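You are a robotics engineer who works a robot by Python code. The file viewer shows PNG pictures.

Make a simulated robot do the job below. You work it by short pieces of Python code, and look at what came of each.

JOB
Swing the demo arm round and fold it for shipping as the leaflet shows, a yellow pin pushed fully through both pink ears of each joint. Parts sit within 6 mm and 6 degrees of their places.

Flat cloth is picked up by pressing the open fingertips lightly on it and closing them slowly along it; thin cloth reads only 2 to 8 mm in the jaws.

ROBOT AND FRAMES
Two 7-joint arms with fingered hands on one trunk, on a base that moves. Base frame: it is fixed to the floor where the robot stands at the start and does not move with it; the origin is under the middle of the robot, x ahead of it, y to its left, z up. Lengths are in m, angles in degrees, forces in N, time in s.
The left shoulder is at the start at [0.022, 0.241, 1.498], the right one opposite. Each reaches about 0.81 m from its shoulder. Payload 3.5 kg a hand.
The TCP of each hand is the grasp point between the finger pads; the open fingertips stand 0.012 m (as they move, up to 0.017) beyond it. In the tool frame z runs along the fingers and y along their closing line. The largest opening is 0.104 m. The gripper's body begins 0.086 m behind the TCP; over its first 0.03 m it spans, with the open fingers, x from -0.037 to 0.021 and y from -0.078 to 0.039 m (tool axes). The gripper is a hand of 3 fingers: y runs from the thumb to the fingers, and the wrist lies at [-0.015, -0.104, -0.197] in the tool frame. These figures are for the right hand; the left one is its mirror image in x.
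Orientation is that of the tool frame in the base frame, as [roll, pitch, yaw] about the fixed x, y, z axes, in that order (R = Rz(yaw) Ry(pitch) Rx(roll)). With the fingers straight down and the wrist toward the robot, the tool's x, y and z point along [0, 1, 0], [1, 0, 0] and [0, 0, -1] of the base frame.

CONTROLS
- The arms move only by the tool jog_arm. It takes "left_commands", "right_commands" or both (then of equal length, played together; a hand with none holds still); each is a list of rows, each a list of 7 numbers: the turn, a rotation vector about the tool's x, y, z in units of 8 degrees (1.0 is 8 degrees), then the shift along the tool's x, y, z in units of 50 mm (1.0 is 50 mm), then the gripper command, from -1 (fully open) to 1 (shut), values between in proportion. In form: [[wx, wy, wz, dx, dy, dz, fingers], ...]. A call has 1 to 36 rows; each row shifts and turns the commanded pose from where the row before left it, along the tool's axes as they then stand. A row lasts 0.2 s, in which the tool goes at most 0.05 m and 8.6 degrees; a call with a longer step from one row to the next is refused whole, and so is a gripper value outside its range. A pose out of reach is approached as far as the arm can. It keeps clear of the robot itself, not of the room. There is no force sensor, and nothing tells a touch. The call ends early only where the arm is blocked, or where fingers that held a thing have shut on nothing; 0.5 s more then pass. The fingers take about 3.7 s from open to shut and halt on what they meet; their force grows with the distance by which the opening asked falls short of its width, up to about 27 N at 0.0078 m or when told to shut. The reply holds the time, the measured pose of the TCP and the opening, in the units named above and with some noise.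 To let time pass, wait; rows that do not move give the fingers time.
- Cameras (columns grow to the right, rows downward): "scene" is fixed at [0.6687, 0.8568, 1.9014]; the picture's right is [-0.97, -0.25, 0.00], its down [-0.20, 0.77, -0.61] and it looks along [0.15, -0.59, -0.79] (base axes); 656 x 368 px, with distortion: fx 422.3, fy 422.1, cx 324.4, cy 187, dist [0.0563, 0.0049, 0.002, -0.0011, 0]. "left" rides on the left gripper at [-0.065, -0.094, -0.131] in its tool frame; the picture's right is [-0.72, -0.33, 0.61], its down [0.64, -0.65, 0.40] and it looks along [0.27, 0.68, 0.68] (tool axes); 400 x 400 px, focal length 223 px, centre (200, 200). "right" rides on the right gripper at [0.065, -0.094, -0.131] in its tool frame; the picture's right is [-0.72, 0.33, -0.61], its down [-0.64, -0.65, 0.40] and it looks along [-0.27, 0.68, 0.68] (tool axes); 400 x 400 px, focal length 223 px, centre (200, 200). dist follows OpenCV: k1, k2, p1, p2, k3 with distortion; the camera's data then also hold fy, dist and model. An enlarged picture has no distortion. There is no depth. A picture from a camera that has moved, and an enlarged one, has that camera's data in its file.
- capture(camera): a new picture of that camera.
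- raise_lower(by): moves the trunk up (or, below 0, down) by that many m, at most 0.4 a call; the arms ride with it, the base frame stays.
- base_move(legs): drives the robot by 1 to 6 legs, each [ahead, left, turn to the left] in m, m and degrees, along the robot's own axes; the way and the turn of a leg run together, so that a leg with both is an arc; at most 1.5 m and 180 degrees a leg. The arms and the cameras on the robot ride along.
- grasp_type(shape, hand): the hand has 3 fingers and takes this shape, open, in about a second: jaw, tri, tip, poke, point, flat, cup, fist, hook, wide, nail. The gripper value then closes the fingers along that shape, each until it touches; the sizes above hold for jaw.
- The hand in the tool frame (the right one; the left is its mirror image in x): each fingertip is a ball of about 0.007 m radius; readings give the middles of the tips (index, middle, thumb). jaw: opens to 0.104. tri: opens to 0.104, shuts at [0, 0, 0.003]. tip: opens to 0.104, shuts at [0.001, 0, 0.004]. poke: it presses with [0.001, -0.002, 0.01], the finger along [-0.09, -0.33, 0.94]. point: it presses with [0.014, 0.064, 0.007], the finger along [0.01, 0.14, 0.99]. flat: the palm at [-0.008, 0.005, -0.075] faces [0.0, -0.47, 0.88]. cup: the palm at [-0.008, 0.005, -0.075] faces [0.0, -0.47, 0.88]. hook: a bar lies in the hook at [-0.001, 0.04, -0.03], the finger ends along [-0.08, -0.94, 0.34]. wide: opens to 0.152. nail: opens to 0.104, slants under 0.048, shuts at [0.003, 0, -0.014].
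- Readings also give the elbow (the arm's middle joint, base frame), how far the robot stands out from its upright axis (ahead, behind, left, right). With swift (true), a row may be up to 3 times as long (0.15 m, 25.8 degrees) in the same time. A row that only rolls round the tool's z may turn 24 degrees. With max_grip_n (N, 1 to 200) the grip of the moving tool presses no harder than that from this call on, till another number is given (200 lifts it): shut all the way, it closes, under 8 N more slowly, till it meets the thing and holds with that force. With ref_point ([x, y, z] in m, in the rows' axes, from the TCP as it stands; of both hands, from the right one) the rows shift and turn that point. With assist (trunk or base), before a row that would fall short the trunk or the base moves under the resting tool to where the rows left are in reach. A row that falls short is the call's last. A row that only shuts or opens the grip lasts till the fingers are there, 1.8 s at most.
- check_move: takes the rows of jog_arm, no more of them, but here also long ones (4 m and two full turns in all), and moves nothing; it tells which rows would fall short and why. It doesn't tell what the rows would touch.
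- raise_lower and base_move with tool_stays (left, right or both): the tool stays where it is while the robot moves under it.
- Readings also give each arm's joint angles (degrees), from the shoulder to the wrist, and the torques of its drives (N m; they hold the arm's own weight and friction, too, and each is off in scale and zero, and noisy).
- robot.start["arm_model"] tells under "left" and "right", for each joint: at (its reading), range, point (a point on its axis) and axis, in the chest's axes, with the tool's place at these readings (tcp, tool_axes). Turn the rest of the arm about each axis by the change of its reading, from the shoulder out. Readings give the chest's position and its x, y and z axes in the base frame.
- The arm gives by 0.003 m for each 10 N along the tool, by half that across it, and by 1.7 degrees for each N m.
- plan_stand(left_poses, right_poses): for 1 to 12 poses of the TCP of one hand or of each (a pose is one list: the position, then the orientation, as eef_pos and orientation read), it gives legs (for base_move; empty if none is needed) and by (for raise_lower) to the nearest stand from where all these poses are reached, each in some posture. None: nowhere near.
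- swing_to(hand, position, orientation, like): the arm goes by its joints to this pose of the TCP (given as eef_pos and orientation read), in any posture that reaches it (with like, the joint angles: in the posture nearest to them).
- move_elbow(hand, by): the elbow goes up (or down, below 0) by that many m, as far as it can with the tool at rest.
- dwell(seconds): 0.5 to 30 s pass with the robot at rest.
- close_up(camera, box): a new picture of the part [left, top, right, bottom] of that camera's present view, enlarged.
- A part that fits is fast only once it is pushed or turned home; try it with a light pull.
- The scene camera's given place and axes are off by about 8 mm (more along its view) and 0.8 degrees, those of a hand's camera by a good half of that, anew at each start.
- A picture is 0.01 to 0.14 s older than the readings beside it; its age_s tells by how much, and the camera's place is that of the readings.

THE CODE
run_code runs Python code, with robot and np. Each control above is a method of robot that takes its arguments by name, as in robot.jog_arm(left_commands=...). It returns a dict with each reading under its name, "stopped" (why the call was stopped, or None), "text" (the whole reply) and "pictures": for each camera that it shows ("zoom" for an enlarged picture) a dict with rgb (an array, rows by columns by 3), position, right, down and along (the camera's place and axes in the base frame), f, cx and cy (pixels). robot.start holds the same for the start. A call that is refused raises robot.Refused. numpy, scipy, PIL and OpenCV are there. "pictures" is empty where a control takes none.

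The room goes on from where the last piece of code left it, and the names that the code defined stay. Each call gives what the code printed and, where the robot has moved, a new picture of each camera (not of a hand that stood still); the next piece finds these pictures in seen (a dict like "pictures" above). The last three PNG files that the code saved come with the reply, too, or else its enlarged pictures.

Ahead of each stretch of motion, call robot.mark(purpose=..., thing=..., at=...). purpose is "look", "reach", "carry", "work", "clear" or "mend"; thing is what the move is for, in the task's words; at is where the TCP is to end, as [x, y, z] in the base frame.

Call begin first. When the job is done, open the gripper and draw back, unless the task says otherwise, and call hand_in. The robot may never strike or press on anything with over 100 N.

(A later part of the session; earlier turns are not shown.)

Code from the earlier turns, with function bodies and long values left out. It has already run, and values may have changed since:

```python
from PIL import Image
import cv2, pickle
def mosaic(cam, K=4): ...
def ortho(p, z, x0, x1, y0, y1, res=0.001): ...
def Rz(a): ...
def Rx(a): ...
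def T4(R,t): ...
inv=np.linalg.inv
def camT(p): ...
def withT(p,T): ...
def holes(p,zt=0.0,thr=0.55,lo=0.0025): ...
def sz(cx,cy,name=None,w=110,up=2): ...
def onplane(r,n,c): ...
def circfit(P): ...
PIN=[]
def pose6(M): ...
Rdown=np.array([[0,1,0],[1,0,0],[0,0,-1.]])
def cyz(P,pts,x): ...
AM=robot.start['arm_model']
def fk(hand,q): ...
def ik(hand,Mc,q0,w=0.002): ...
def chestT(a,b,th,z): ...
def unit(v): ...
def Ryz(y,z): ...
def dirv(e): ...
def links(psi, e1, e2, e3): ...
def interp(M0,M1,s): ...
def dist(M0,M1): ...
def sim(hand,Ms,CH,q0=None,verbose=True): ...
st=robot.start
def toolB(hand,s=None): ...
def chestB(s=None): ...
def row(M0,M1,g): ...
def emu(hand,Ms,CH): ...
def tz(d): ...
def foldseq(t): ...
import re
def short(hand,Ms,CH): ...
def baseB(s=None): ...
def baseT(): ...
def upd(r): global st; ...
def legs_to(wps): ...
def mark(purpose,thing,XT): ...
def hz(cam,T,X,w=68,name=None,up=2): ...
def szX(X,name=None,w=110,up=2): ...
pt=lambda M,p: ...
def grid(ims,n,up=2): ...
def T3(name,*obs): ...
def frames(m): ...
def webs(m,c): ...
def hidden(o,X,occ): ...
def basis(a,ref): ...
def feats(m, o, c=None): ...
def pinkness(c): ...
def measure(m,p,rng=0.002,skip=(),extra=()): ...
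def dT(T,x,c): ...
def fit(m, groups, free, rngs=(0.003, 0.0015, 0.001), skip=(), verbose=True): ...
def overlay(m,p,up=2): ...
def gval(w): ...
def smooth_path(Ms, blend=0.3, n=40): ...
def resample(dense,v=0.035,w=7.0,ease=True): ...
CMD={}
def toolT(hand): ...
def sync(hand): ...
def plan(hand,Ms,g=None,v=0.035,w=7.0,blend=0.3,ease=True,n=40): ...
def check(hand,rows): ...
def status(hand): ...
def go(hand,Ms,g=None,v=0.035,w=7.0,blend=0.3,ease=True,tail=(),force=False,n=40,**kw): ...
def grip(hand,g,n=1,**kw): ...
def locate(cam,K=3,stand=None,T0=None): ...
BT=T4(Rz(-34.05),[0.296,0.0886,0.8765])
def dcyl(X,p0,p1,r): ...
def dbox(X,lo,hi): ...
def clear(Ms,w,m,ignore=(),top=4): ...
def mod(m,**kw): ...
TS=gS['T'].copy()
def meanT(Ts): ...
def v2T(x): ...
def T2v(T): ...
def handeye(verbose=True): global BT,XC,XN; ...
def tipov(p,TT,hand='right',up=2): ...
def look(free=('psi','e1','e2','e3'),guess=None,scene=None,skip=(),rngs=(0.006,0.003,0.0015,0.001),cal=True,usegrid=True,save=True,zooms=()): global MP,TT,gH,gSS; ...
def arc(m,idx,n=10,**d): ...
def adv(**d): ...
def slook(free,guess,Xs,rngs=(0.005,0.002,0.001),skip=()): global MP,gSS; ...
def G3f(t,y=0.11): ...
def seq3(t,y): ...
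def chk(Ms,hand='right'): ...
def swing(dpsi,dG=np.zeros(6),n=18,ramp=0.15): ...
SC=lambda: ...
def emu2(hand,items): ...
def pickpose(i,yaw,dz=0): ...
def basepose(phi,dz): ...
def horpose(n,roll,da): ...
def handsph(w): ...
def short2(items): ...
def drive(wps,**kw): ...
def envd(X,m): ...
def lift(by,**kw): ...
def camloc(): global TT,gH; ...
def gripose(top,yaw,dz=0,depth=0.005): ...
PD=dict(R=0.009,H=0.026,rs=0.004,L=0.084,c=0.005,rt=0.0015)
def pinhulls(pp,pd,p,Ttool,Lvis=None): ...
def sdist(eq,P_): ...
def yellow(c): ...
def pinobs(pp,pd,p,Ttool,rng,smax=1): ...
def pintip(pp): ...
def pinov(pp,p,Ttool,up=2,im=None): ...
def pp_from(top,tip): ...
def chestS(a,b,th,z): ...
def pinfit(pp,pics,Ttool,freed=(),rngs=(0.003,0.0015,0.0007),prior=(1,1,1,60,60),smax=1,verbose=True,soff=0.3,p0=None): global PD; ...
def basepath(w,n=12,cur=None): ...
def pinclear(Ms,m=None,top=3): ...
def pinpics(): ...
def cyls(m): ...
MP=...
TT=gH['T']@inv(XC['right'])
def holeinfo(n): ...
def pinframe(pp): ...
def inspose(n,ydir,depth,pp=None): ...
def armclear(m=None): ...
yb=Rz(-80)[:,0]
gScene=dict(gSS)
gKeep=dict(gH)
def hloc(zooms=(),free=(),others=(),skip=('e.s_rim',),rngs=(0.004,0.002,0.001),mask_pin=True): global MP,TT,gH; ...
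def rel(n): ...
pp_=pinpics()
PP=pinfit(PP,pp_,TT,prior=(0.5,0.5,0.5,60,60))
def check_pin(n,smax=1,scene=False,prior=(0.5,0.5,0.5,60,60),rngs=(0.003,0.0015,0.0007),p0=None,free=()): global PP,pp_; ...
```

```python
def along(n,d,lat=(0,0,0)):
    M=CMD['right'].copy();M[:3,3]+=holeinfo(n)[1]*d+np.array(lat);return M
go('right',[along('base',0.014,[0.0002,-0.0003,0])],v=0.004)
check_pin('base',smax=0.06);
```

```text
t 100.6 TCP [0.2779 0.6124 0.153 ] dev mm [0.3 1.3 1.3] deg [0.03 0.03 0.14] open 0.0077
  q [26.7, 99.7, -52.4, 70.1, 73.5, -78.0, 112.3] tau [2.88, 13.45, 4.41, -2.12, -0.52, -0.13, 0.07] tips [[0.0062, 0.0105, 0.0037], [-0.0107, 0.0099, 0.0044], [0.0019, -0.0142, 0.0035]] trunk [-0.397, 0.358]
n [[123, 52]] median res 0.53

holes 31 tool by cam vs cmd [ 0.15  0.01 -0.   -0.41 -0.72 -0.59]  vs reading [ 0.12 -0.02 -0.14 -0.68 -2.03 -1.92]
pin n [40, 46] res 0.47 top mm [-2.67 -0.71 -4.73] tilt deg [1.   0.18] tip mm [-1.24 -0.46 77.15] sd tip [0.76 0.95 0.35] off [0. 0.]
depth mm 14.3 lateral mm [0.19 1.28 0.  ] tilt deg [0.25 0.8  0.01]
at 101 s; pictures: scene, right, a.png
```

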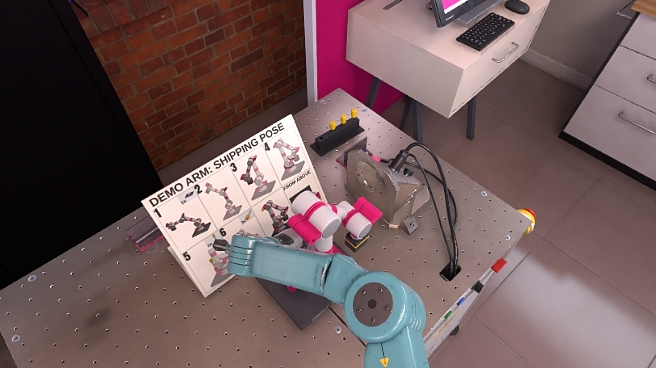

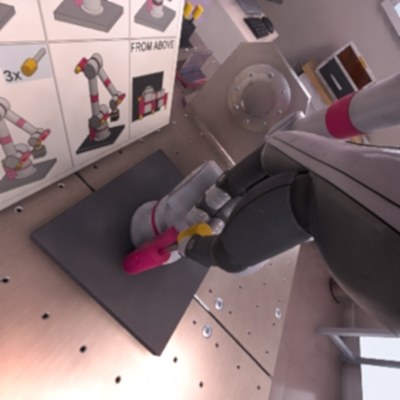

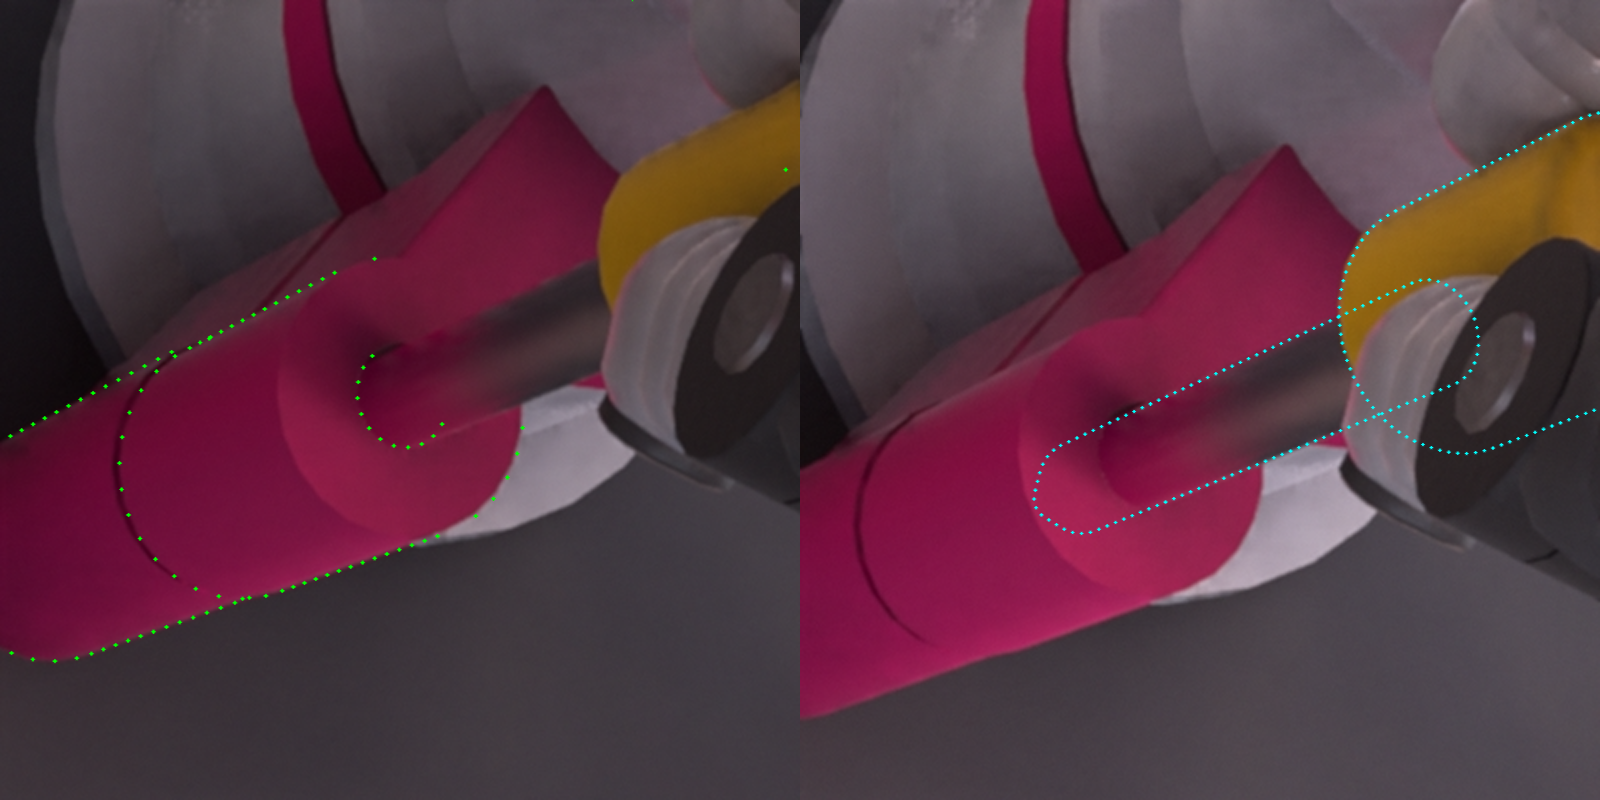

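```python
grip('right',gval(0.021))
hloc([holeinfo('base')[0]+[0,0,0.02]])
p=hz('right',gH['T'],holeinfo('base')[0]+[0,0,0.03],w=100)
Image.fromarray(overlay(MP,p)).save('a.png')
```

```text
t 101.8 TCP [0.278  0.6123 0.1534] dev mm [0.3 1.4 0.9] deg [0.03 0.13 0.14] open 0.0212
  q [26.7, 99.8, -52.4, 70.1, 73.5, -78.0, 112.3] tau [3.26, 13.7, 4.44, -2.05, -0.48, -0.18, 0.02] tips [[0.006, 0.0171, 0.0046], [-0.0107, 0.0175, 0.0043], [0.0002, -0.0191, 0.0037]] trunk [-0.397, 0.358]
n [[108, 33]] median res 0.42

holes 35 tool by cam vs cmd [ 0.05 -0.    0.02 -0.2  -0.7  -0.47]  vs reading [ 0.02 -0.13 -0.11 -0.5  -2.11 -1.4 ]
at 102 s; pictures: scene, right, a.png
```

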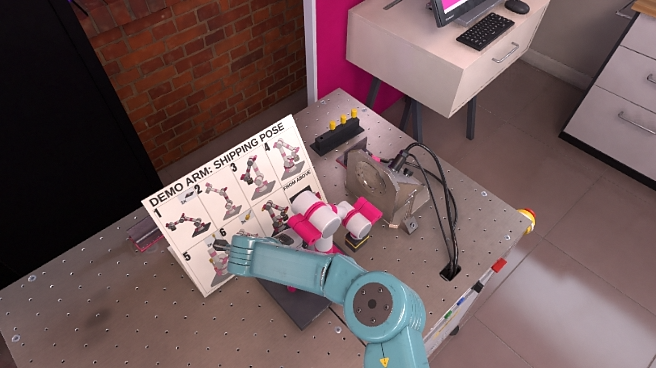

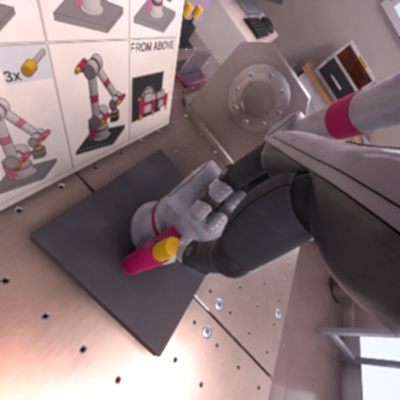

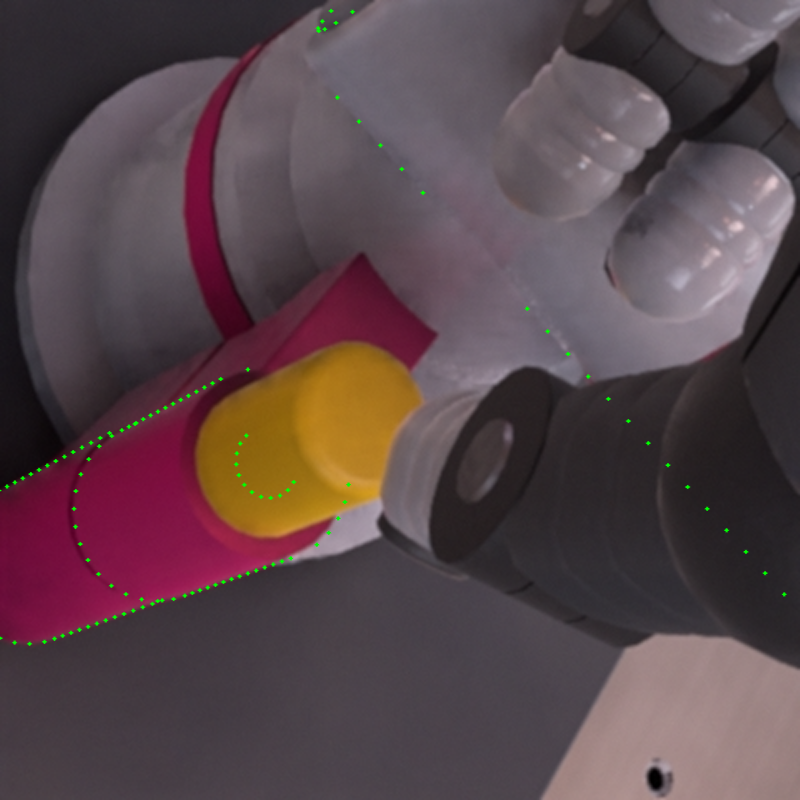

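```python
def seat(n,pics,gap0=0.0,save='a.png',smax=0.02):
    h,a=holeinfo(n);Fh=T4(Ryz([0.3,1,0.2],a),h)
    pp=pinfit([0,0,-PD['H']-gap0,0,0],pics,Fh,prior=(0.15,0.15,10,3,3),smax=smax,verbose=False)
    print(n,'gap under head mm %.2f'%((-pp[2]-PD['H'])*1e3),'lateral',(pp[:2]*1e3).round(2))
    if save: Image.fromarray(np.hstack([pinov(pp,p,Fh)[:740] for p in pics])).save(save)
    return -pp[2]-PD['H']
seat('base',[withT(gH['pics'][1],gH['T'])]);
h,a=holeinfo('base')
for lean in (10,20,30):
  for phi in (60,80):
    M=T4(Rz(-phi)@Rdown@Rx(-lean),h+[0,0,0.025+0.006])@T4(np.eye(3),[-0.001,0,-0.004])
    print(lean,phi,clear([M],0.004,MP,top=3))
```

```text
base gap under head mm -2.14 lateral [-0.24  0.02]
10 60 [('h1', (-0.0029, 'fing', 0)), ('n0', (0.0097, 'tip', 0)), ('e0t', (0.0233, 'tip', 0))]
10 80 [('h1', (-0.0016, 'fing', 0)), ('n0', (0.0112, 'tip', 0)), ('t1', (0.0223, 'fing', 0))]
20 60 [('h1', (0.0006, 'tip', 0)), ('n0', (0.0131, 'tip', 0)), ('e0t', (0.022, 'tip', 0))]
20 80 [('h1', (0.0024, 'tip', 0)), ('n0', (0.0152, 'tip', 0)), ('e0t', (0.022, 'tip', 0))]
30 60 [('h1', (0.004, 'tip', 0)), ('n0', (0.0155, 'tip', 0)), ('e0t', (0.0209, 'tip', 0))]
30 80 [('h1', (0.006, 'tip', 0)), ('n0', (0.0184, 'tip', 0)), ('e0t', (0.0209, 'tip', 0))]
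at 102 s; pictures: a.png
```

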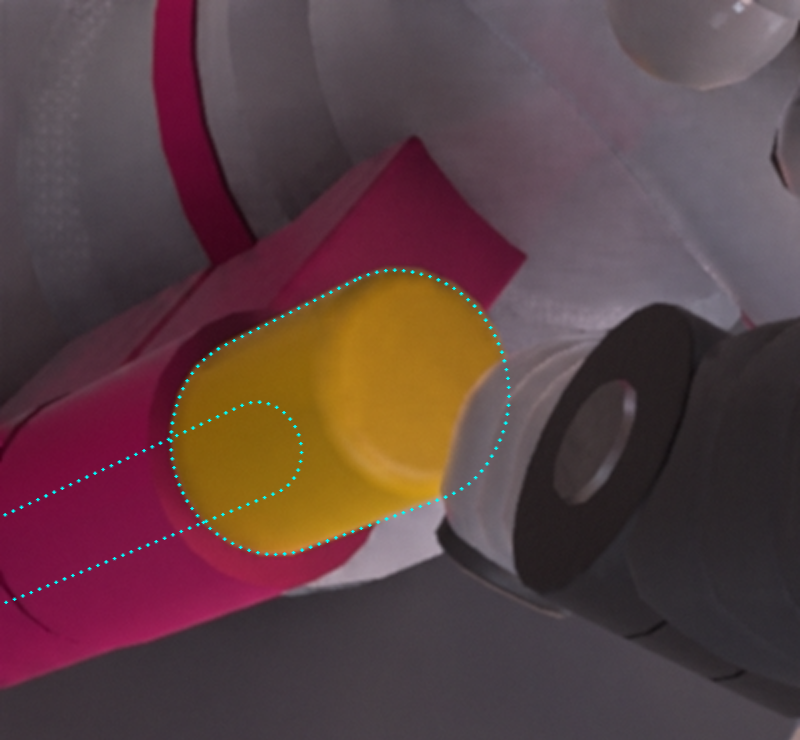

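```python
CMD['right']=TT.copy()
def presspose(dz): return T4(Rz(-80)@Rdown@Rx(-27),h+[0,0,0.025+0.007+dz])@T4(np.eye(3),[-0.002,0.002,-0.004])
rows,ps=plan('right',[presspose(0.016),presspose(-0.002)],1);print(check('right',rows),clear(ps,0.01,MP,top=3))
print([pt(presspose(0),t)-h for t in ([0.006,0.007,0.004],[-0.011,0.007,0.004],[0,-0.008,0.003])])
```

```text
every row is in reach [('h1', (0.0016, 'tip', 6)), ('n0', (0.0151, 'tip', 6)), ('e0t', (0.0198, 'tip', 6))]
[array([ 0.0053, -0.0072,  0.0361]), array([-0.0114, -0.0102,  0.0361]), array([-0.003 ,  0.0054,  0.0302])]
at 102 s; pictures: scene
```

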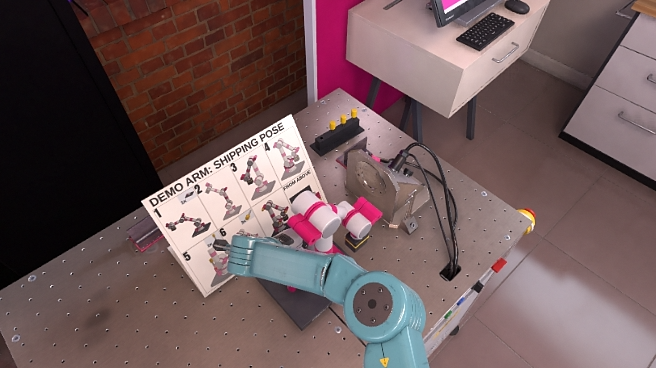

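```python
def presspose(dz): return T4(Rz(-80)@Rdown@Rx(-14),h+[0,0,0.025+0.0065+dz])@T4(np.eye(3),[-0.005,-0.017,-0.0045])
rows,ps=plan('right',[presspose(0.008),presspose(-0.006)],v=0.008,w=5);print(check('right',rows),clear(ps,0.024,MP,top=3))
mark('work','yellow pin (base): press home',presspose(-0.006))
go('right',[presspose(0.008),presspose(-0.006)],v=0.008,w=5);armclear()
hloc([holeinfo('base')[0]+[0,0,0.015]],skip=('e.s_rim','e0t_hole'))
seat('base',[withT(gH['pics'][1],gH['T'])]);print(pt(TT,st['right_fingertips'][0])-h)
```

```text
every row is in reach [('h1', (0.0043, 'tip', 0)), ('n0', (0.0162, 'tip', 7)), ('e0t', (0.019, 'tip', 7))]
t 103.6 TCP [0.2693 0.6318 0.1225] dev mm [ 2.9  0.6 -4.6] deg [-0.6   0.48 -0.26] open 0.0215
  q [23.2, 91.5, -49.4, 76.9, 53.4, -89.2, 127.3] tau [2.29, 9.2, 3.16, -0.86, 0.38, 0.21, -0.07] tips [[0.0054, 0.0182, 0.0042], [-0.0107, 0.0175, 0.0043], [0.0002, -0.0191, 0.0037]] trunk [-0.397, 0.358]
elbow [0.006 0.657 0.416] wrist [0.225 0.775 0.287] [(0.083, 'e2l'), (0.104, 'e2s'), (0.109, 'h2')]
n [[156, 17]] median res 0.67

holes 22 tool by cam vs cmd [-0.47  0.46 -0.3   0.54  1.23 -4.91]  vs reading [ 0.13 -0.02 -0.04 -2.4   0.59 -0.34]
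base gap under head mm -1.14 lateral [-0.28  0.01]
[ 0.0012 -0.0009  0.0313]
at 104 s; pictures: scene, right, a.png
```

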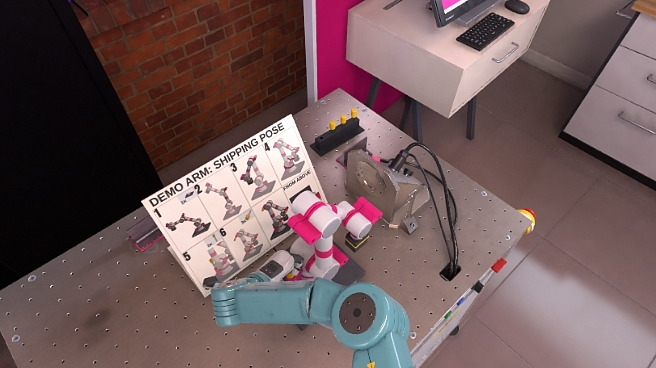

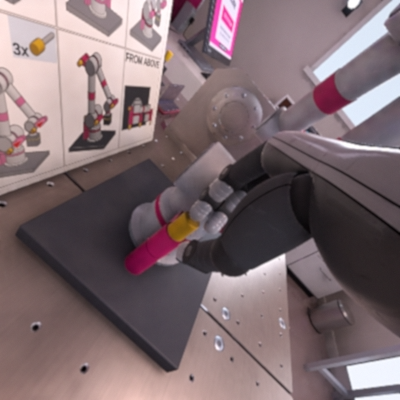

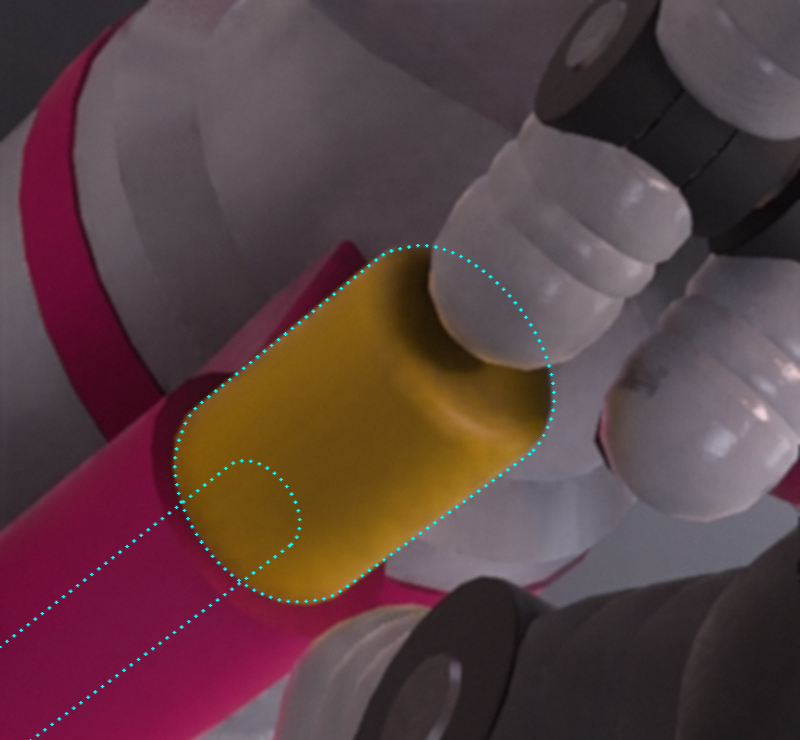

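```python
b1=CMD['right'].copy();b1[:3,3]+=[0,0.012,0.04]
b2=T4(Rz(-75)@Rdown,[0.2,0.73,0.24]);car=T4(Rz(-35)@Rdown,[0.065,0.76,0.29])
wpick=(-0.298,0.16,80)
rows,ps=plan('right',[b1,b2,car],gval(0.04),v=0.04);print(check('right',rows),clear(ps,0.03,MP,top=3))
bp=[D@car for D in basepath(wpick)];print(clear(bp,0.04,MP,top=3),bp[-1][:3,3])
mark('clear','yellow pin (base)',car)
go('right',[b1,b2,car],[gval(0.021),gval(0.03),gval(0.04)],v=0.04)
gSS=dict(pics=[szX(X) for X in SC()],T=TS.copy())
hloc([holeinfo('base')[0],cyls(MP)['e2l'][0]],free=('psi','e1','e2','e3'),others=[gSS],skip=('e.s_rim','e0t_hole'))
print('errors: turret %.2f shoulder %.2f elbow %.2f wrist %.2f'%(MP['psi']-MP['psi0']-180,MP['e1']-90,MP['e2']-MP['e1']+140,MP['e3']-MP['e2']+40))
seat('base',[withT(gH['pics'][1],gH['T']),gSS['pics'][0]]);
```

```text
right hand would fall short: row 11, 12 (row 11: joint 4 at its end (1 is at the shoulder); short by 0.004 m and 1.0 degrees; the last pose is in reach with the trunk moved by -0.05 m; with assist the robot looks for a place from which the rows are in reach) [('h1', (0.0118, 'tip', 0)), ('n0', (0.0256, 'tip', 0)), ('t1', (0.0278, 'fing', 0))]
[('h2', (0.033, 'fing', 5)), ('t1', (0.0454, 'fing', 4)), ('e2l', (0.055, 'fing', 3))] [0.2467 0.2479 0.29  ]
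CHECK: right hand would fall short: row 11, 12 (row 11: joint 4 at its end (1 is at the shoulder); short by 0.003 m and 1.0 degrees; the last pose is in reach with the trunk moved by -0.05 m; with assist the robot looks for a place from which the rows are in reach)
Traceback (most recent call last):
  File "code85", line 8, in <module>
    go('right',[b1,b2,car],[gval(0.021),gval(0.03),gval(0.04)],v=0.04)
    ~~^^^^^^^^^^^^^^^^^^^^^^^^^^^^^^^^^^^^^^^^^^^^^^^^^^^^^^^^^^^^^^^^
  File "code26", line 61, in go
    if not force: raise RuntimeError('not in reach')
                  ^^^^^^^^^^^^^^^^^^^^^^^^^^^^^^^^^^
RuntimeError: not in reach
at 104 s; pictures: scene
```

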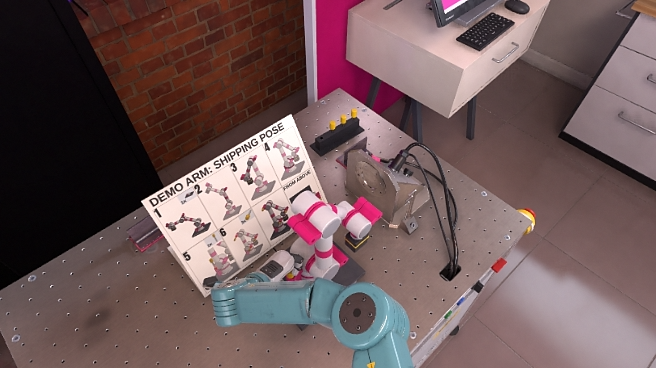

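```python
car=T4(Rz(-50)@Rdown,[0.068,0.76,0.31])
rows,ps=plan('right',[b1,b2,car],gval(0.04),v=0.04);print(check('right',rows))
bp=[D@car for D in basepath(wpick)];print(clear(bp,0.04,MP,top=3),bp[-1][:3,3])
go('right',[b1,b2,car],[gval(0.021),gval(0.03),gval(0.04)],v=0.04)
gSS=dict(pics=[szX(X) for X in SC()],T=TS.copy())
hloc([holeinfo('base')[0],cyls(MP)['e2l'][0]],free=('psi','e1','e2','e3'),others=[gSS],skip=('e.s_rim','e0t_hole'))
print('errors: turret %.2f shoulder %.2f elbow %.2f wrist %.2f'%(MP['psi']-MP['psi0']-180,MP['e1']-90,MP['e2']-MP['e1']+140,MP['e3']-MP['e2']+40))
seat('base',[withT(gH['pics'][1],gH['T']),gSS['pics'][0]]);
```

```text
every row is in reach
[('h2', (0.0426, 'fing', 5)), ('t1', (0.0516, 'fing', 4)), ('e2l', (0.058, 'fing', 3))] [0.2494 0.2493 0.31  ]
t 106.1 TCP [0.0686 0.7615 0.3101] dev mm [ 1.4 -0.8 -0.1] deg [-0.5   0.2   0.13] open 0.0375
  q [49.6, 132.0, -43.6, 141.7, 83.4, -94.4, 122.5] tau [-0.28, 6.39, 4.04, -2.61, -0.51, -0.19, -0.01] tips [[0.0059, 0.0269, 0.0054], [-0.0109, 0.0268, 0.0047], [0.0006, -0.0278, 0.0036]] trunk [-0.397, 0.358]
n [[149, 125, 84], [205, 55, 51]] median res 0.36
psi 180.40(0.02), e1 90.17(0.01), e2 -50.02(0.02), e3 -89.98(0.21)
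holes 55 tool by cam vs cmd [-0.45  0.18  0.04  1.25  0.37  1.12]  vs reading [ 0.05 -0.02 -0.09 -0.2   1.12  1.27]
errors: turret 0.44 shoulder 0.17 elbow -0.19 wrist 0.04
base gap under head mm -1.08 lateral [-0.1   0.23]
at 106 s; pictures: scene, right
```

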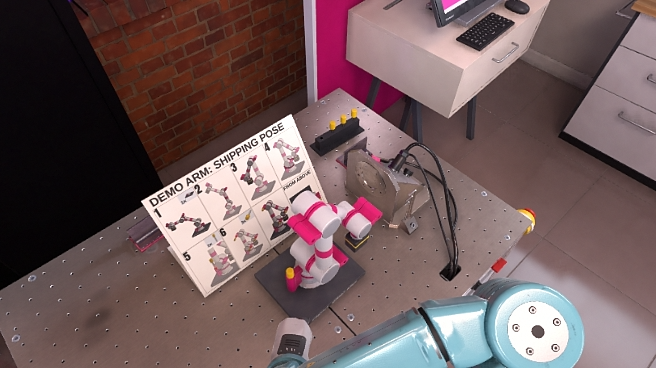

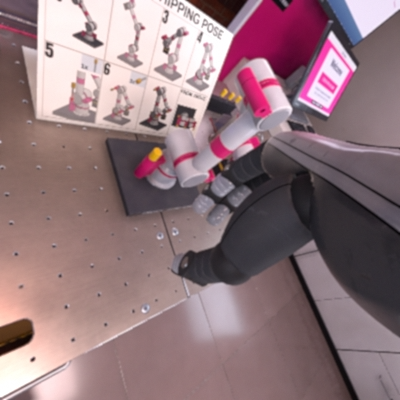

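```python
CMD['right']=TT.copy()
HOLE={n:holeinfo(n)[0] for n in ('base','shoulder','elbow','wrist')}
wpick=(-0.30,0.16,80);CHp=chestS(*wpick,0.423)
lft=T4(Rz(0)@Rdown,[0.52,0.19,0.32])
pre_items=[(T4(Rz(0)@Rdown,[0.52,0.19,0.26]),CHp),(pickpose(1,2,0.05),CHp),(pickpose(1,2),CHp),(pickpose(1,2,0.08),CHp),(lft,CHp)]
def code(tx):
    if 'every row' in tx: return 'ok'
    m=re.search(r'row ([\d, ]+) \(row \d+: (.{0,12})',tx);return m.group(1).replace(' ','')+':'+m.group(2) if m else tx[:20]
for w in ((-0.55,0.25,80),(-0.55,0.4,80),(-0.55,0.35,60),(-0.6,0.45,60),(-0.5,0.4,45),(-0.62,0.3,70)):
    CH=chestS(*w,0.423);print(w,'hand after drive',(CH@inv(CHp)@lft)[:3,3].round(2),'shoulder',pt(CH,AM['right']['point'][1]).round(2))
    for n in ('shoulder','elbow','wrist'):
        print('   ',n,[code(emu2('right',pre_items+[(horpose(n,roll,0.085),CH),(horpose(n,roll,-0.01),CH)])) for roll in (45,20,0,-30,-60)])
```

```text
(-0.55, 0.25, 80) hand after drive [0.27 0.28 0.32] shoulder [-0.31  0.25  0.42]
    shoulder ['ok', 'ok', 'ok', 'ok', 'ok']
    elbow ['ok', 'ok', 'ok', 'ok', 'ok']
    wrist ['6:joint 3, 6 a', 'ok', 'ok', 'ok', 'ok']
(-0.55, 0.4, 80) hand after drive [0.27 0.43 0.32] shoulder [-0.31  0.4   0.42]
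    shoulder ['6,7:joint 3, 6 a', 'ok', 'ok', 'ok', 'ok']
    elbow ['ok', 'ok', 'ok', 'ok', 'ok']
    wrist ['6,7:joint 3, 6 a', 'ok', 'ok', 'ok', 'ok']
(-0.55, 0.35, 60) hand after drive [0.23 0.1  0.32] shoulder [-0.32  0.27  0.42]
    shoulder ['ok', 'ok', 'ok', 'ok', 'ok']
    elbow ['ok', 'ok', 'ok', 'ok', 'ok']
    wrist ['ok', 'ok', 'ok', 'ok', 'ok']
(-0.6, 0.45, 60) hand after drive [0.18 0.2  0.32] shoulder [-0.37  0.37  0.42]
    shoulder ['ok', 'ok', 'ok', 'ok', 'ok']
    elbow ['ok', 'ok', 'ok', 'ok', 'ok']
    wrist ['ok', 'ok', 'ok', 'ok', 'ok']
(-0.5, 0.4, 45) hand after drive [ 0.19 -0.05  0.32] shoulder [-0.3   0.26  0.42]
    shoulder ['ok', 'ok', 'ok', 'ok', '6,7:joint 1, 2, ']
    elbow ['ok', 'ok', 'ok', 'ok', '6,7:joint 2, 7 a']
    wrist ['ok', 'ok', 'ok', 'ok', '6,7:joint 4, 5, ']
(-0.62, 0.3, 70) hand after drive [0.19 0.19 0.32] shoulder [-0.38  0.26  0.42]
    shoulder ['ok', 'ok', 'ok', 'ok', 'ok']
    elbow ['ok', 'ok', 'ok', 'ok', 'ok']
    wrist ['ok', 'ok', 'ok', 'ok', 'ok']
at 106 s; pictures: scene
```

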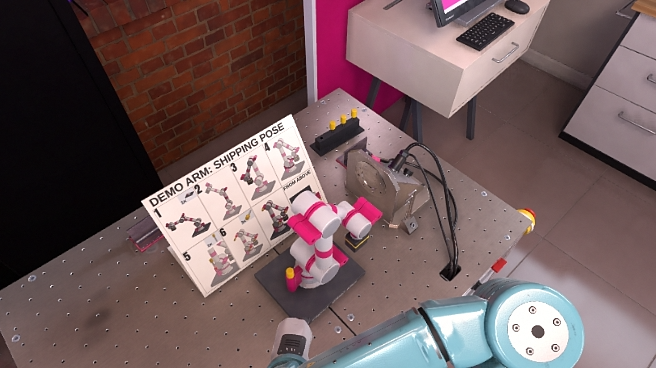

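```python
mark('reach','yellow pin',pickpose(1,2))
drive([(-0.303,0.16,80)])
ml=mosaic('left',2);q=withT(ml,toolT('left')@XC['left'])
o=ortho(q,-0.879,-1.8,0.2,-0.5,2.5,0.003);o=np.clip(255*(o/255.)**0.7,0,255).astype(np.uint8)
for x in np.arange(-1.75,0.2,0.25):
    r_=int((0.2-x)/0.003); cv2.line(o,(0,r_),(o.shape[1],r_),(0,255,0),1); cv2.putText(o,'a%.2f'%x,(2,r_-3),0,0.5,(0,255,0),1)
for y in np.arange(0,2.5,0.5):
    c_=int((2.5-y)/0.003); cv2.line(o,(c_,0),(c_,o.shape[0]),(0,255,0),1); cv2.putText(o,'b%.1f'%y,(c_+2,20),0,0.5,(0,255,0),1)
Image.fromarray(o).save('a.png')
p1=T4(Rz(0)@Rdown,[0.54,0.19,0.26]);print(chk([p1,pickpose(1,2,0.045),pickpose(1,2,-0.004)]))
```

```text
legs [[-0.66  -0.468 28.83 ]] -> [-0.3133  0.1504 79.8696]
t 110.7 TCP [0.24   0.2401 0.3098] dev mm [0. 0. 0.] deg [-0.  0. -0.] open 0.0375
  q [49.6, 131.9, -43.6, 141.6, 83.4, -94.4, 122.4] tau [-0.88, 5.98, 4.23, -2.31, -0.51, -0.24, 0.03] tips [[0.0059, 0.0269, 0.0054], [-0.0109, 0.0268, 0.0047], [0.0006, -0.0278, 0.0036]] trunk [-0.396, 0.358]
every row is in reach
at 111 s; pictures: scene, right, left, a.png
```

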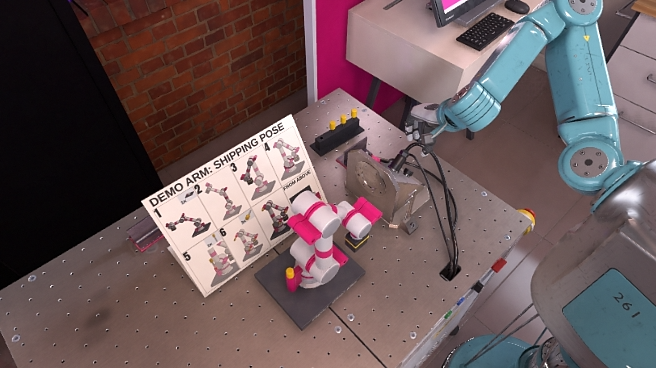

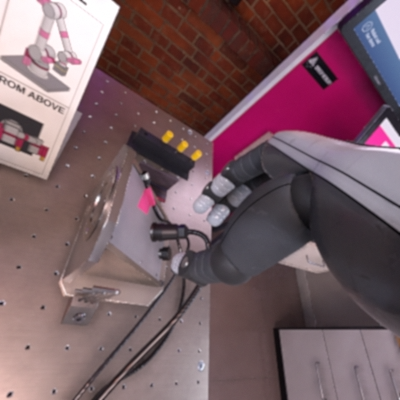

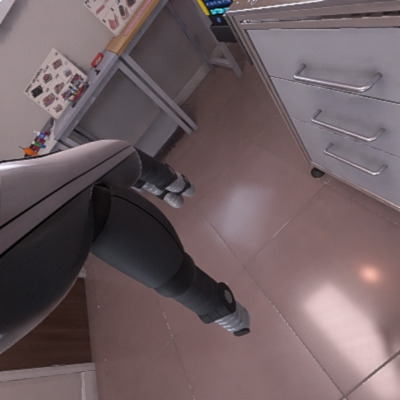

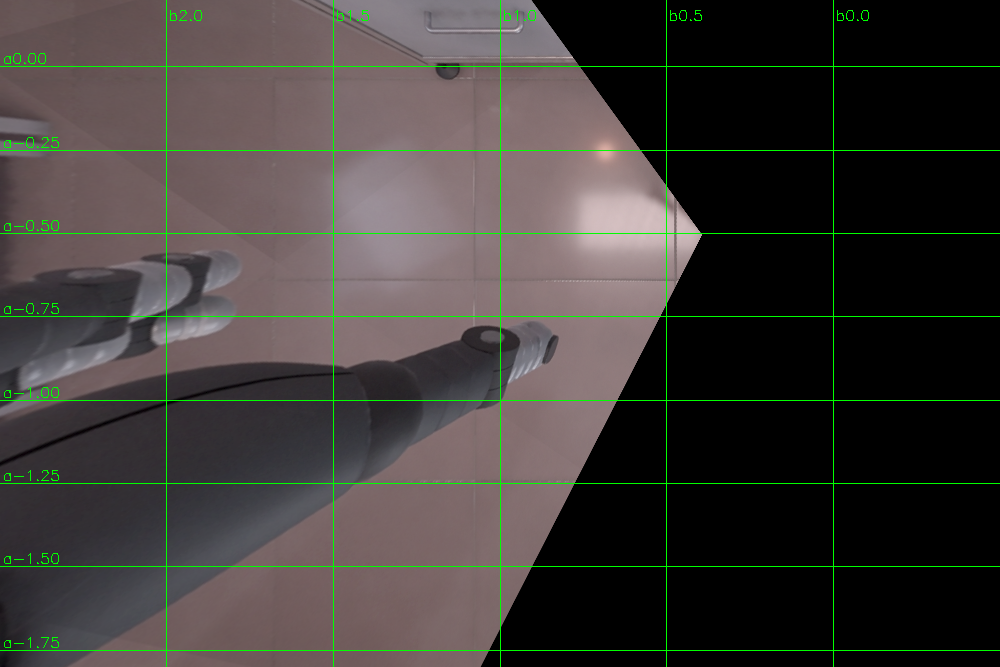

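```python
PIN=[p+np.array([-0.0003,0.0006,0.0008]) for p in PIN]
def pintop(i,pics):
    Fh=T4(Rdown,PIN[i]);pp=pinfit([0,0,0,0,0],pics,Fh,prior=(2,2,0.4,8,8),smax=0.02,soff=1.0,verbose=False)
    print('pin offset mm',(pp[:3]*1e3).round(2),np.degrees(pp[3:]).round(2));Image.fromarray(pinov(pp,pics[0],Fh)).save('a.png')
    return pt(Fh,[pp[0],pp[1],0])
i=2;yaw=-3
p1=T4(Rz(-5)@Rdown,[0.55,0.15,0.25]);pre=gripose(PIN[i],yaw,0.045)
rows,ps=plan('right',[p1,pre],v=0.045);print(clear(ps,0.04,MP,top=3))
mark('reach','yellow pin',gripose(PIN[i],yaw))
go('right',[p1,pre],v=0.045);armclear()
camloc();top=pintop(i,[hz('right',gH['T'],PIN[i]+[0,0,-0.01]),szX(PIN[i])])
```

```text
[('tee', (0.0643, 'tip', 11)), ('rack', (0.0712, 'tip', 11)), ('posit', (0.0715, 'cam', 11))]
t 113.6 TCP [0.5868 0.1422 0.1298] dev mm [2.1 1.2 0.4] deg [ 0.1  -0.   -0.17] open 0.0377
  q [65.4, 100.2, -103.0, 46.4, 101.0, -32.5, 36.7] tau [-0.11, 7.53, 3.48, -3.04, -0.2, 0.58, 0.06] tips [[0.0059, 0.0269, 0.0054], [-0.0109, 0.0268, 0.0047], [0.0006, -0.0278, 0.0036]] trunk [-0.396, 0.358]
elbow [0.227 0.074 0.429] wrist [0.482 0.131 0.328] [(0.13, 'posit'), (0.153, 'cable'), (0.204, 'leaflet')]
holes 29 tool by cam vs cmd [ 0.04  0.1  -0.34  4.31  0.28 -0.84]  vs reading [-0.06  0.1  -0.17  2.22 -0.9  -1.2 ]
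pin offset mm [-0.33  0.3   0.01] [ 0.15 -0.1 ]
at 114 s; pictures: scene, right, a.png
```

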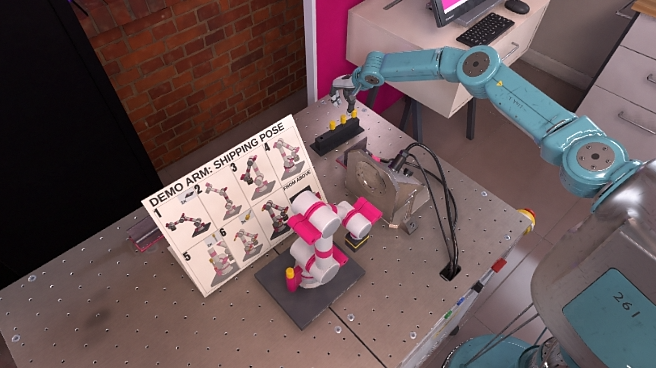

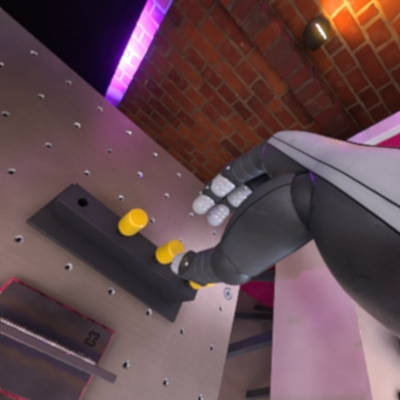

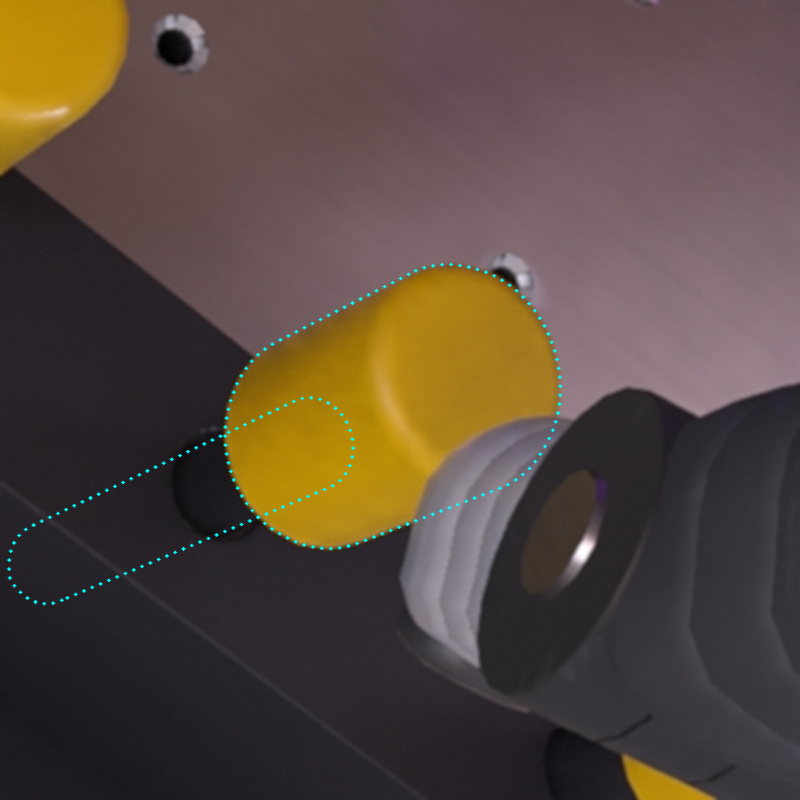

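```python
def take(top,yaw,what,dest):
    global PP
    CMD['right']=TT.copy();gp=gripose(top,yaw,depth=0.0055)
    go('right',[gp@tz(-0.02),gp],gval(0.034),v=0.015)
    camloc();print('pin top in tool',pt(inv(TT),top)*1e3)
    e=pt(inv(TT),top)-[-0.0018,0.001,-0.0055]
    if np.abs(e[:2]).max()>0.002 or abs(e[2])>0.003: raise RuntimeError('off centre')
    grip('right',1,max_grip_n=15)
    mark('carry','yellow pin (%s joint)'%what,dest)
    CMD['right']=TT.copy();u_=CMD['right']@T4(np.eye(3),[e[0]*0.5,e[1]*0.5,0]);u_[2,3]+=0.07
    go('right',[u_],v=0.016)
    camloc();pics=pinpics()+[szX(pt(TT,[0,0,0.04]))]
    PP=pinfit([-0.0022,-0.0005,-0.0055+e[2],0.015,0.015],pics,TT,prior=(0.7,0.7,1,60,60),soff=2,rngs=(0.005,0.003,0.0015,0.0007))
    Image.fromarray(np.hstack([pinov(PP,pics[2],TT,4)[300:1100,1000:1700],pinov(PP,pics[0],TT)])).save('a.png')
take(top,yaw,'shoulder',horpose('shoulder',0,0))
```

```text
t 114.9 TCP [0.5864 0.1374 0.0825] dev mm [-2.3  0.7  2.2] deg [-0.3  -0.1   0.23] open 0.0333
  q [64.4, 93.6, -118.1, 40.3, 118.7, -23.8, 31.7] tau [0.55, 7.81, 2.26, -4.04, -0.11, 0.59, 0.06] tips [[0.0055, 0.0237, 0.0041], [-0.0116, 0.0236, 0.0042], [-0.0003, -0.0253, 0.0034]] trunk [-0.396, 0.358]
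holes 25 tool by cam vs cmd [-0.31 -0.18  0.17 -1.16  0.06 -0.12]  vs reading [-0.01 -0.07 -0.06  1.18 -0.62 -2.29]
pin top in tool [-0.649   0.9716 -5.3709]
t 116.7 TCP [0.5865 0.138  0.0827] dev mm [-1.8  0.8  2. ] deg [-0.3  -0.1   0.23] open 0.008
  q [64.4, 93.6, -118.0, 40.3, 118.5, -23.8, 31.9] tau [1.23, 8.2, 2.36, -4.07, -0.12, 0.36, 0.01] tips [[0.006, 0.0112, 0.0037], [-0.0111, 0.0108, 0.0037], [0.0001, -0.0142, 0.0028]] trunk [-0.396, 0.358]
t 118.5 TCP [0.5854 0.1388 0.1541] dev mm [-0.5 -0.5  0.7] deg [0.01 0.07 0.06] open 0.0083
  q [63.6, 103.4, -96.5, 49.8, 95.4, -35.9, 39.1] tau [-0.35, 8.57, 3.94, -2.7, -0.13, 0.49, 0.05] tips [[0.006, 0.0102, 0.0038], [-0.0111, 0.0108, 0.0037], [0.0002, -0.0126, 0.0033]] trunk [-0.396, 0.358]
holes 31 tool by cam vs cmd [-0.05 -0.05  0.03  1.28 -0.51  0.29]  vs reading [-0.06 -0.13 -0.03  1.74 -0.05 -0.39]
pin n [77, 85, 122] res 0.49 top mm [-2.5   0.15 -4.98] tilt deg [-0.27 -0.17] tip mm [-2.89 -0.1  76.9 ] sd tip [0.14 0.19 0.33] off [-0.67 -0.6 ]
at 119 s; pictures: scene, right, a.png
```

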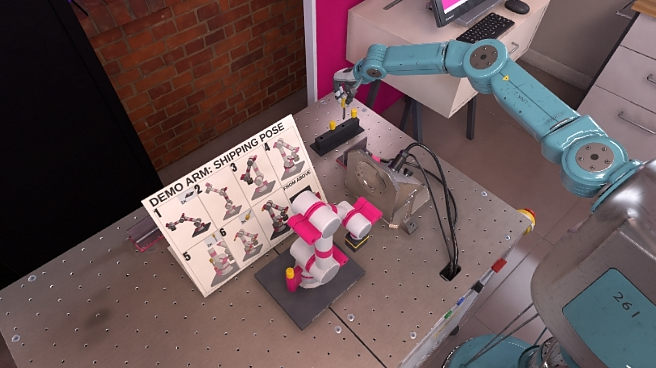

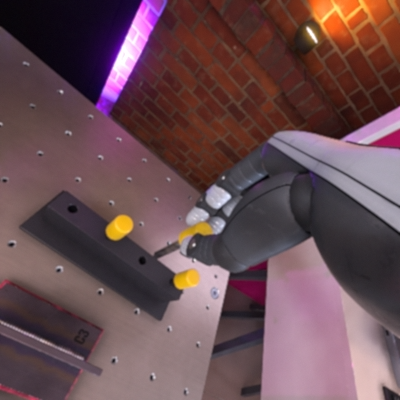

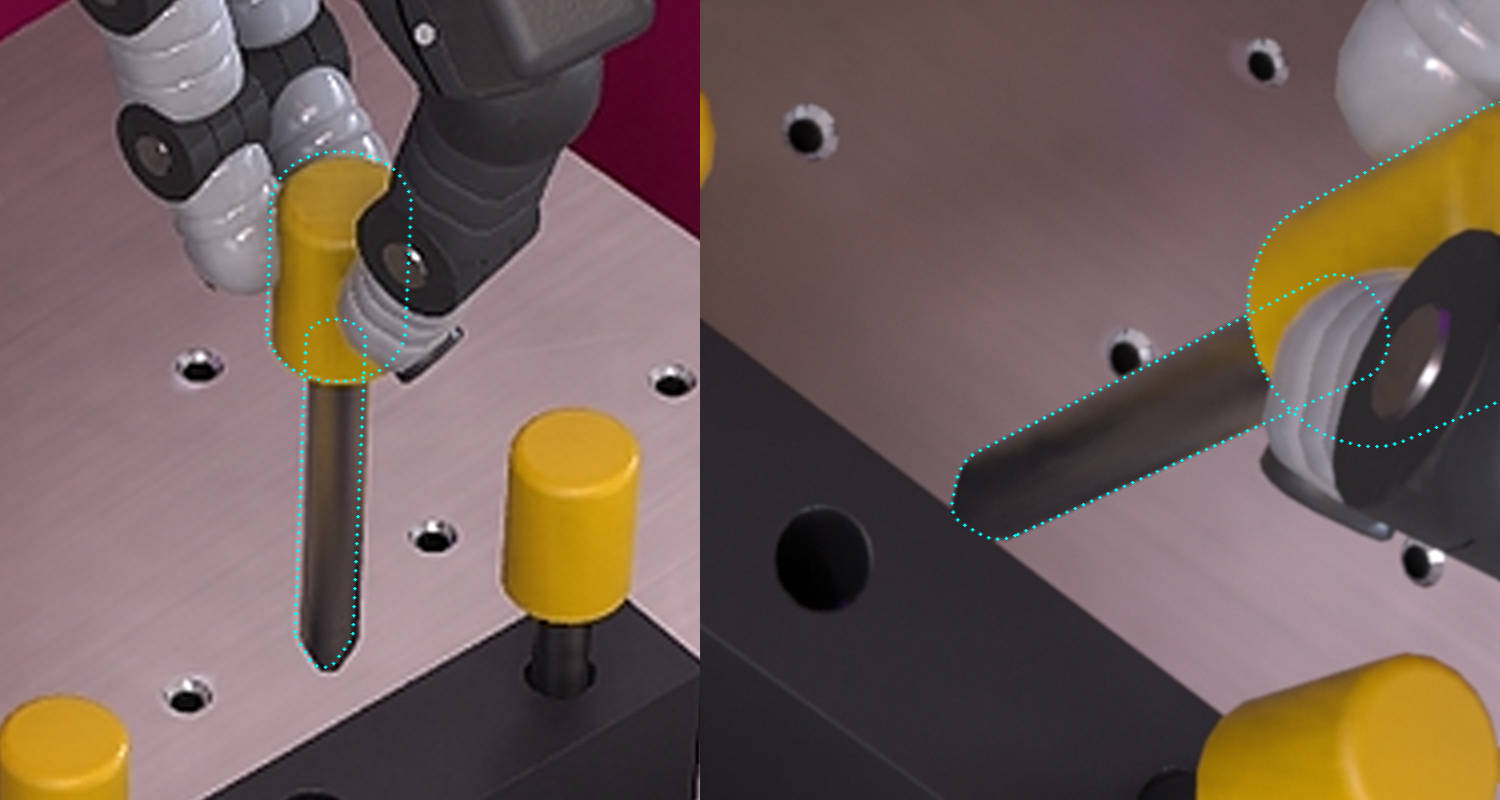

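```python
CMD['right']=TT.copy()
roll=-35;wins=(-0.58,0.27,78)
lft=T4(Rz(0)@Rdown,[0.52,0.15,0.315])
def route(n,start):
    pre=inspose(n,dirv(roll),-0.015);ap=inspose(n,dirv(roll),-0.04);ap[2,3]+=0.015
    m_=interp(start,pre,0.6);m_[:3,3]=[0.10,0.5*(start[1,3]+pre[1,3])-0.02,max(0.29,pre[2,3])]
    return [m_,ap,pre]
CHn=inv(BT)@chestB();CH=chestS(*wins,0.423);after=CH@inv(CHn)@lft
wp=route('shoulder',after);dn=[x[0] for x in smooth_path([after]+wp,0.35,8)]
print(code(emu2('right',[(lft,CHn)]+[(M,CH) for M in wp+[inspose('shoulder',dirv(roll),0.065)]])))
bp=[D@lft for D in basepath(wins)];print(pinclear(bp),clear(dn,0.018,MP),pinclear(dn))
assert pinclear(bp)[0][1][0]>0.02
go('right',[lft],v=0.045)
drive([wins]);armclear()
```

```text
ok
[('posit', (0.0284, 11)), ('hexkeys', (0.0694, 11)), ('cable', (0.0914, 6))] [('h1', (0.0805, 'tip', 31)), ('e1l', (0.081, 'tip', 31)), ('table', (0.0821, 'fing', 31)), ('posit', (0.0863, 'tip', 4))] [('e1l', (0.0129, 31)), ('h1', (0.0194, 31)), ('posit', (0.0226, 3))]
t 120.1 TCP [0.5196 0.1471 0.317 ] dev mm [-2.9 -0.4 -2. ] deg [0.1  0.1  0.03] open 0.0083
  q [59.4, 124.2, -67.5, 76.4, 85.5, -58.9, 42.9] tau [-2.01, 7.95, 5.92, -2.24, -0.17, 0.41, 0.0] tips [[0.006, 0.0102, 0.0038], [-0.0111, 0.0108, 0.0037], [0.0002, -0.0126, 0.0033]] trunk [-0.396, 0.358]
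legs [[ 0.066  0.285 -1.87 ]] -> [-0.5709  0.2706 77.9696]
t 122.4 TCP [0.2606 0.2382 0.3161] dev mm [ 0. -0.  0.] deg [ 0. -0. -0.] open 0.0083
  q [59.5, 124.1, -67.6, 76.4, 85.5, -58.9, 42.9] tau [-1.78, 7.81, 5.97, -1.91, -0.28, 0.47, 0.07] tips [[0.006, 0.0102, 0.0038], [-0.0111, 0.0108, 0.0037], [0.0002, -0.0126, 0.0033]] trunk [-0.396, 0.358]
elbow [-0.09   0.094  0.513] wrist [0.157 0.226 0.512] [(0.261, 'posit'), (0.292, 'hexkeys'), (0.293, 'e3l')]
at 122 s; pictures: scene, right, left
```

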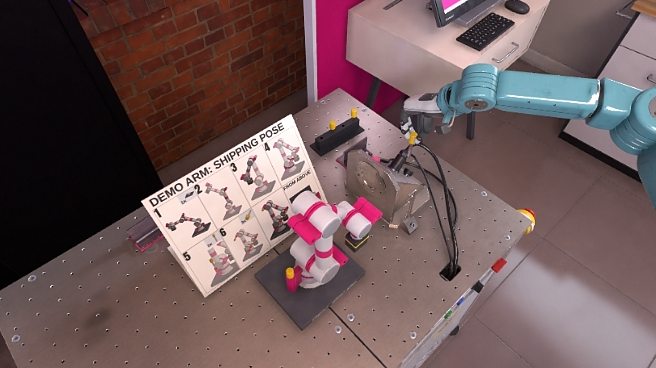

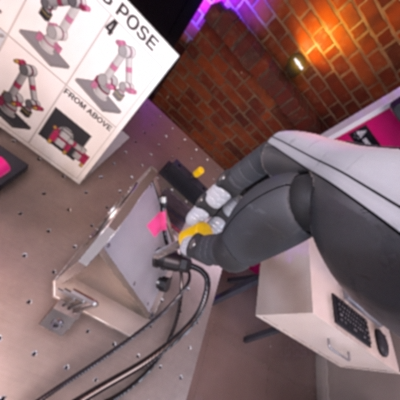

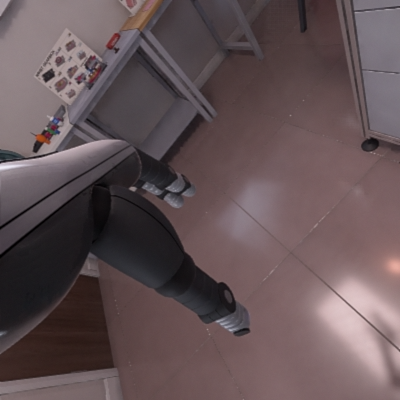

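```python
def approach(n):
    wp=route(n,CMD['right']);wp[-1]=inspose(n,dirv(roll),-0.02)
    rows,ps=plan('right',wp,v=0.04,w=8,blend=0.35);pc=pinclear(ps);hc=clear(ps,0.018,MP);print(pc,hc,chk(wp+[inspose(n,dirv(roll),0.065)]))
    assert pc[0][1][0]>0.012 and hc[0][1][0]>0.02
    go('right',wp,v=0.04,w=8,blend=0.35);armclear()
    check_pin(n,scene=True,rngs=(0.006,0.003,0.0015,0.0007),prior=(0.8,0.8,0.8,80,80))
approach('shoulder')
```

```text
[('e1l', (0.0179, 20)), ('h1', (0.0232, 20)), ('posit', (0.0237, 3))] [('table', (0.0821, 'fing', 20)), ('h1', (0.0855, 'tip', 20)), ('e1l', (0.086, 'tip', 20)), ('posit', (0.086, 'tip', 4))] every row is in reach
t 127.0 TCP [0.1055 0.5046 0.1244] dev mm [-0.6 -0.3  1.8] deg [-0.13  0.14  0.2 ] open 0.008
  q [19.5, 86.1, -61.7, 114.3, -15.0, -71.6, 6.6] tau [4.27, 10.83, 4.57, 1.07, -0.67, -0.47, 0.0] tips [[0.006, 0.0102, 0.0038], [-0.0113, 0.0113, 0.0037], [0.0002, -0.0126, 0.0033]] trunk [-0.396, 0.358]
elbow [-0.027  0.225  0.381] wrist [-0.091  0.426  0.197] [(0.154, 'table'), (0.209, 'cable2'), (0.222, 'hexkeys')]
n [[118, 38]] median res 0.69

holes 18 tool by cam vs cmd [-0.32 -0.05  0.35  0.39  0.46  1.36]  vs reading [-0.2  -0.2   0.15  1.02  0.77 -0.44]
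pin n [68, 64, 107] res 0.78 top mm [-2.39  0.47 -4.91] tilt deg [ 0.56 -0.55] tip mm [-1.58 -0.32 76.97] sd tip [0.15 0.18 0.22] off [-0.29 -0.23]
depth mm -18.6 lateral mm [ 0.   -0.39 -1.72] tilt deg [-0.   -0.49 -0.62]
at 127 s; pictures: scene, right, a.png, b.png
```

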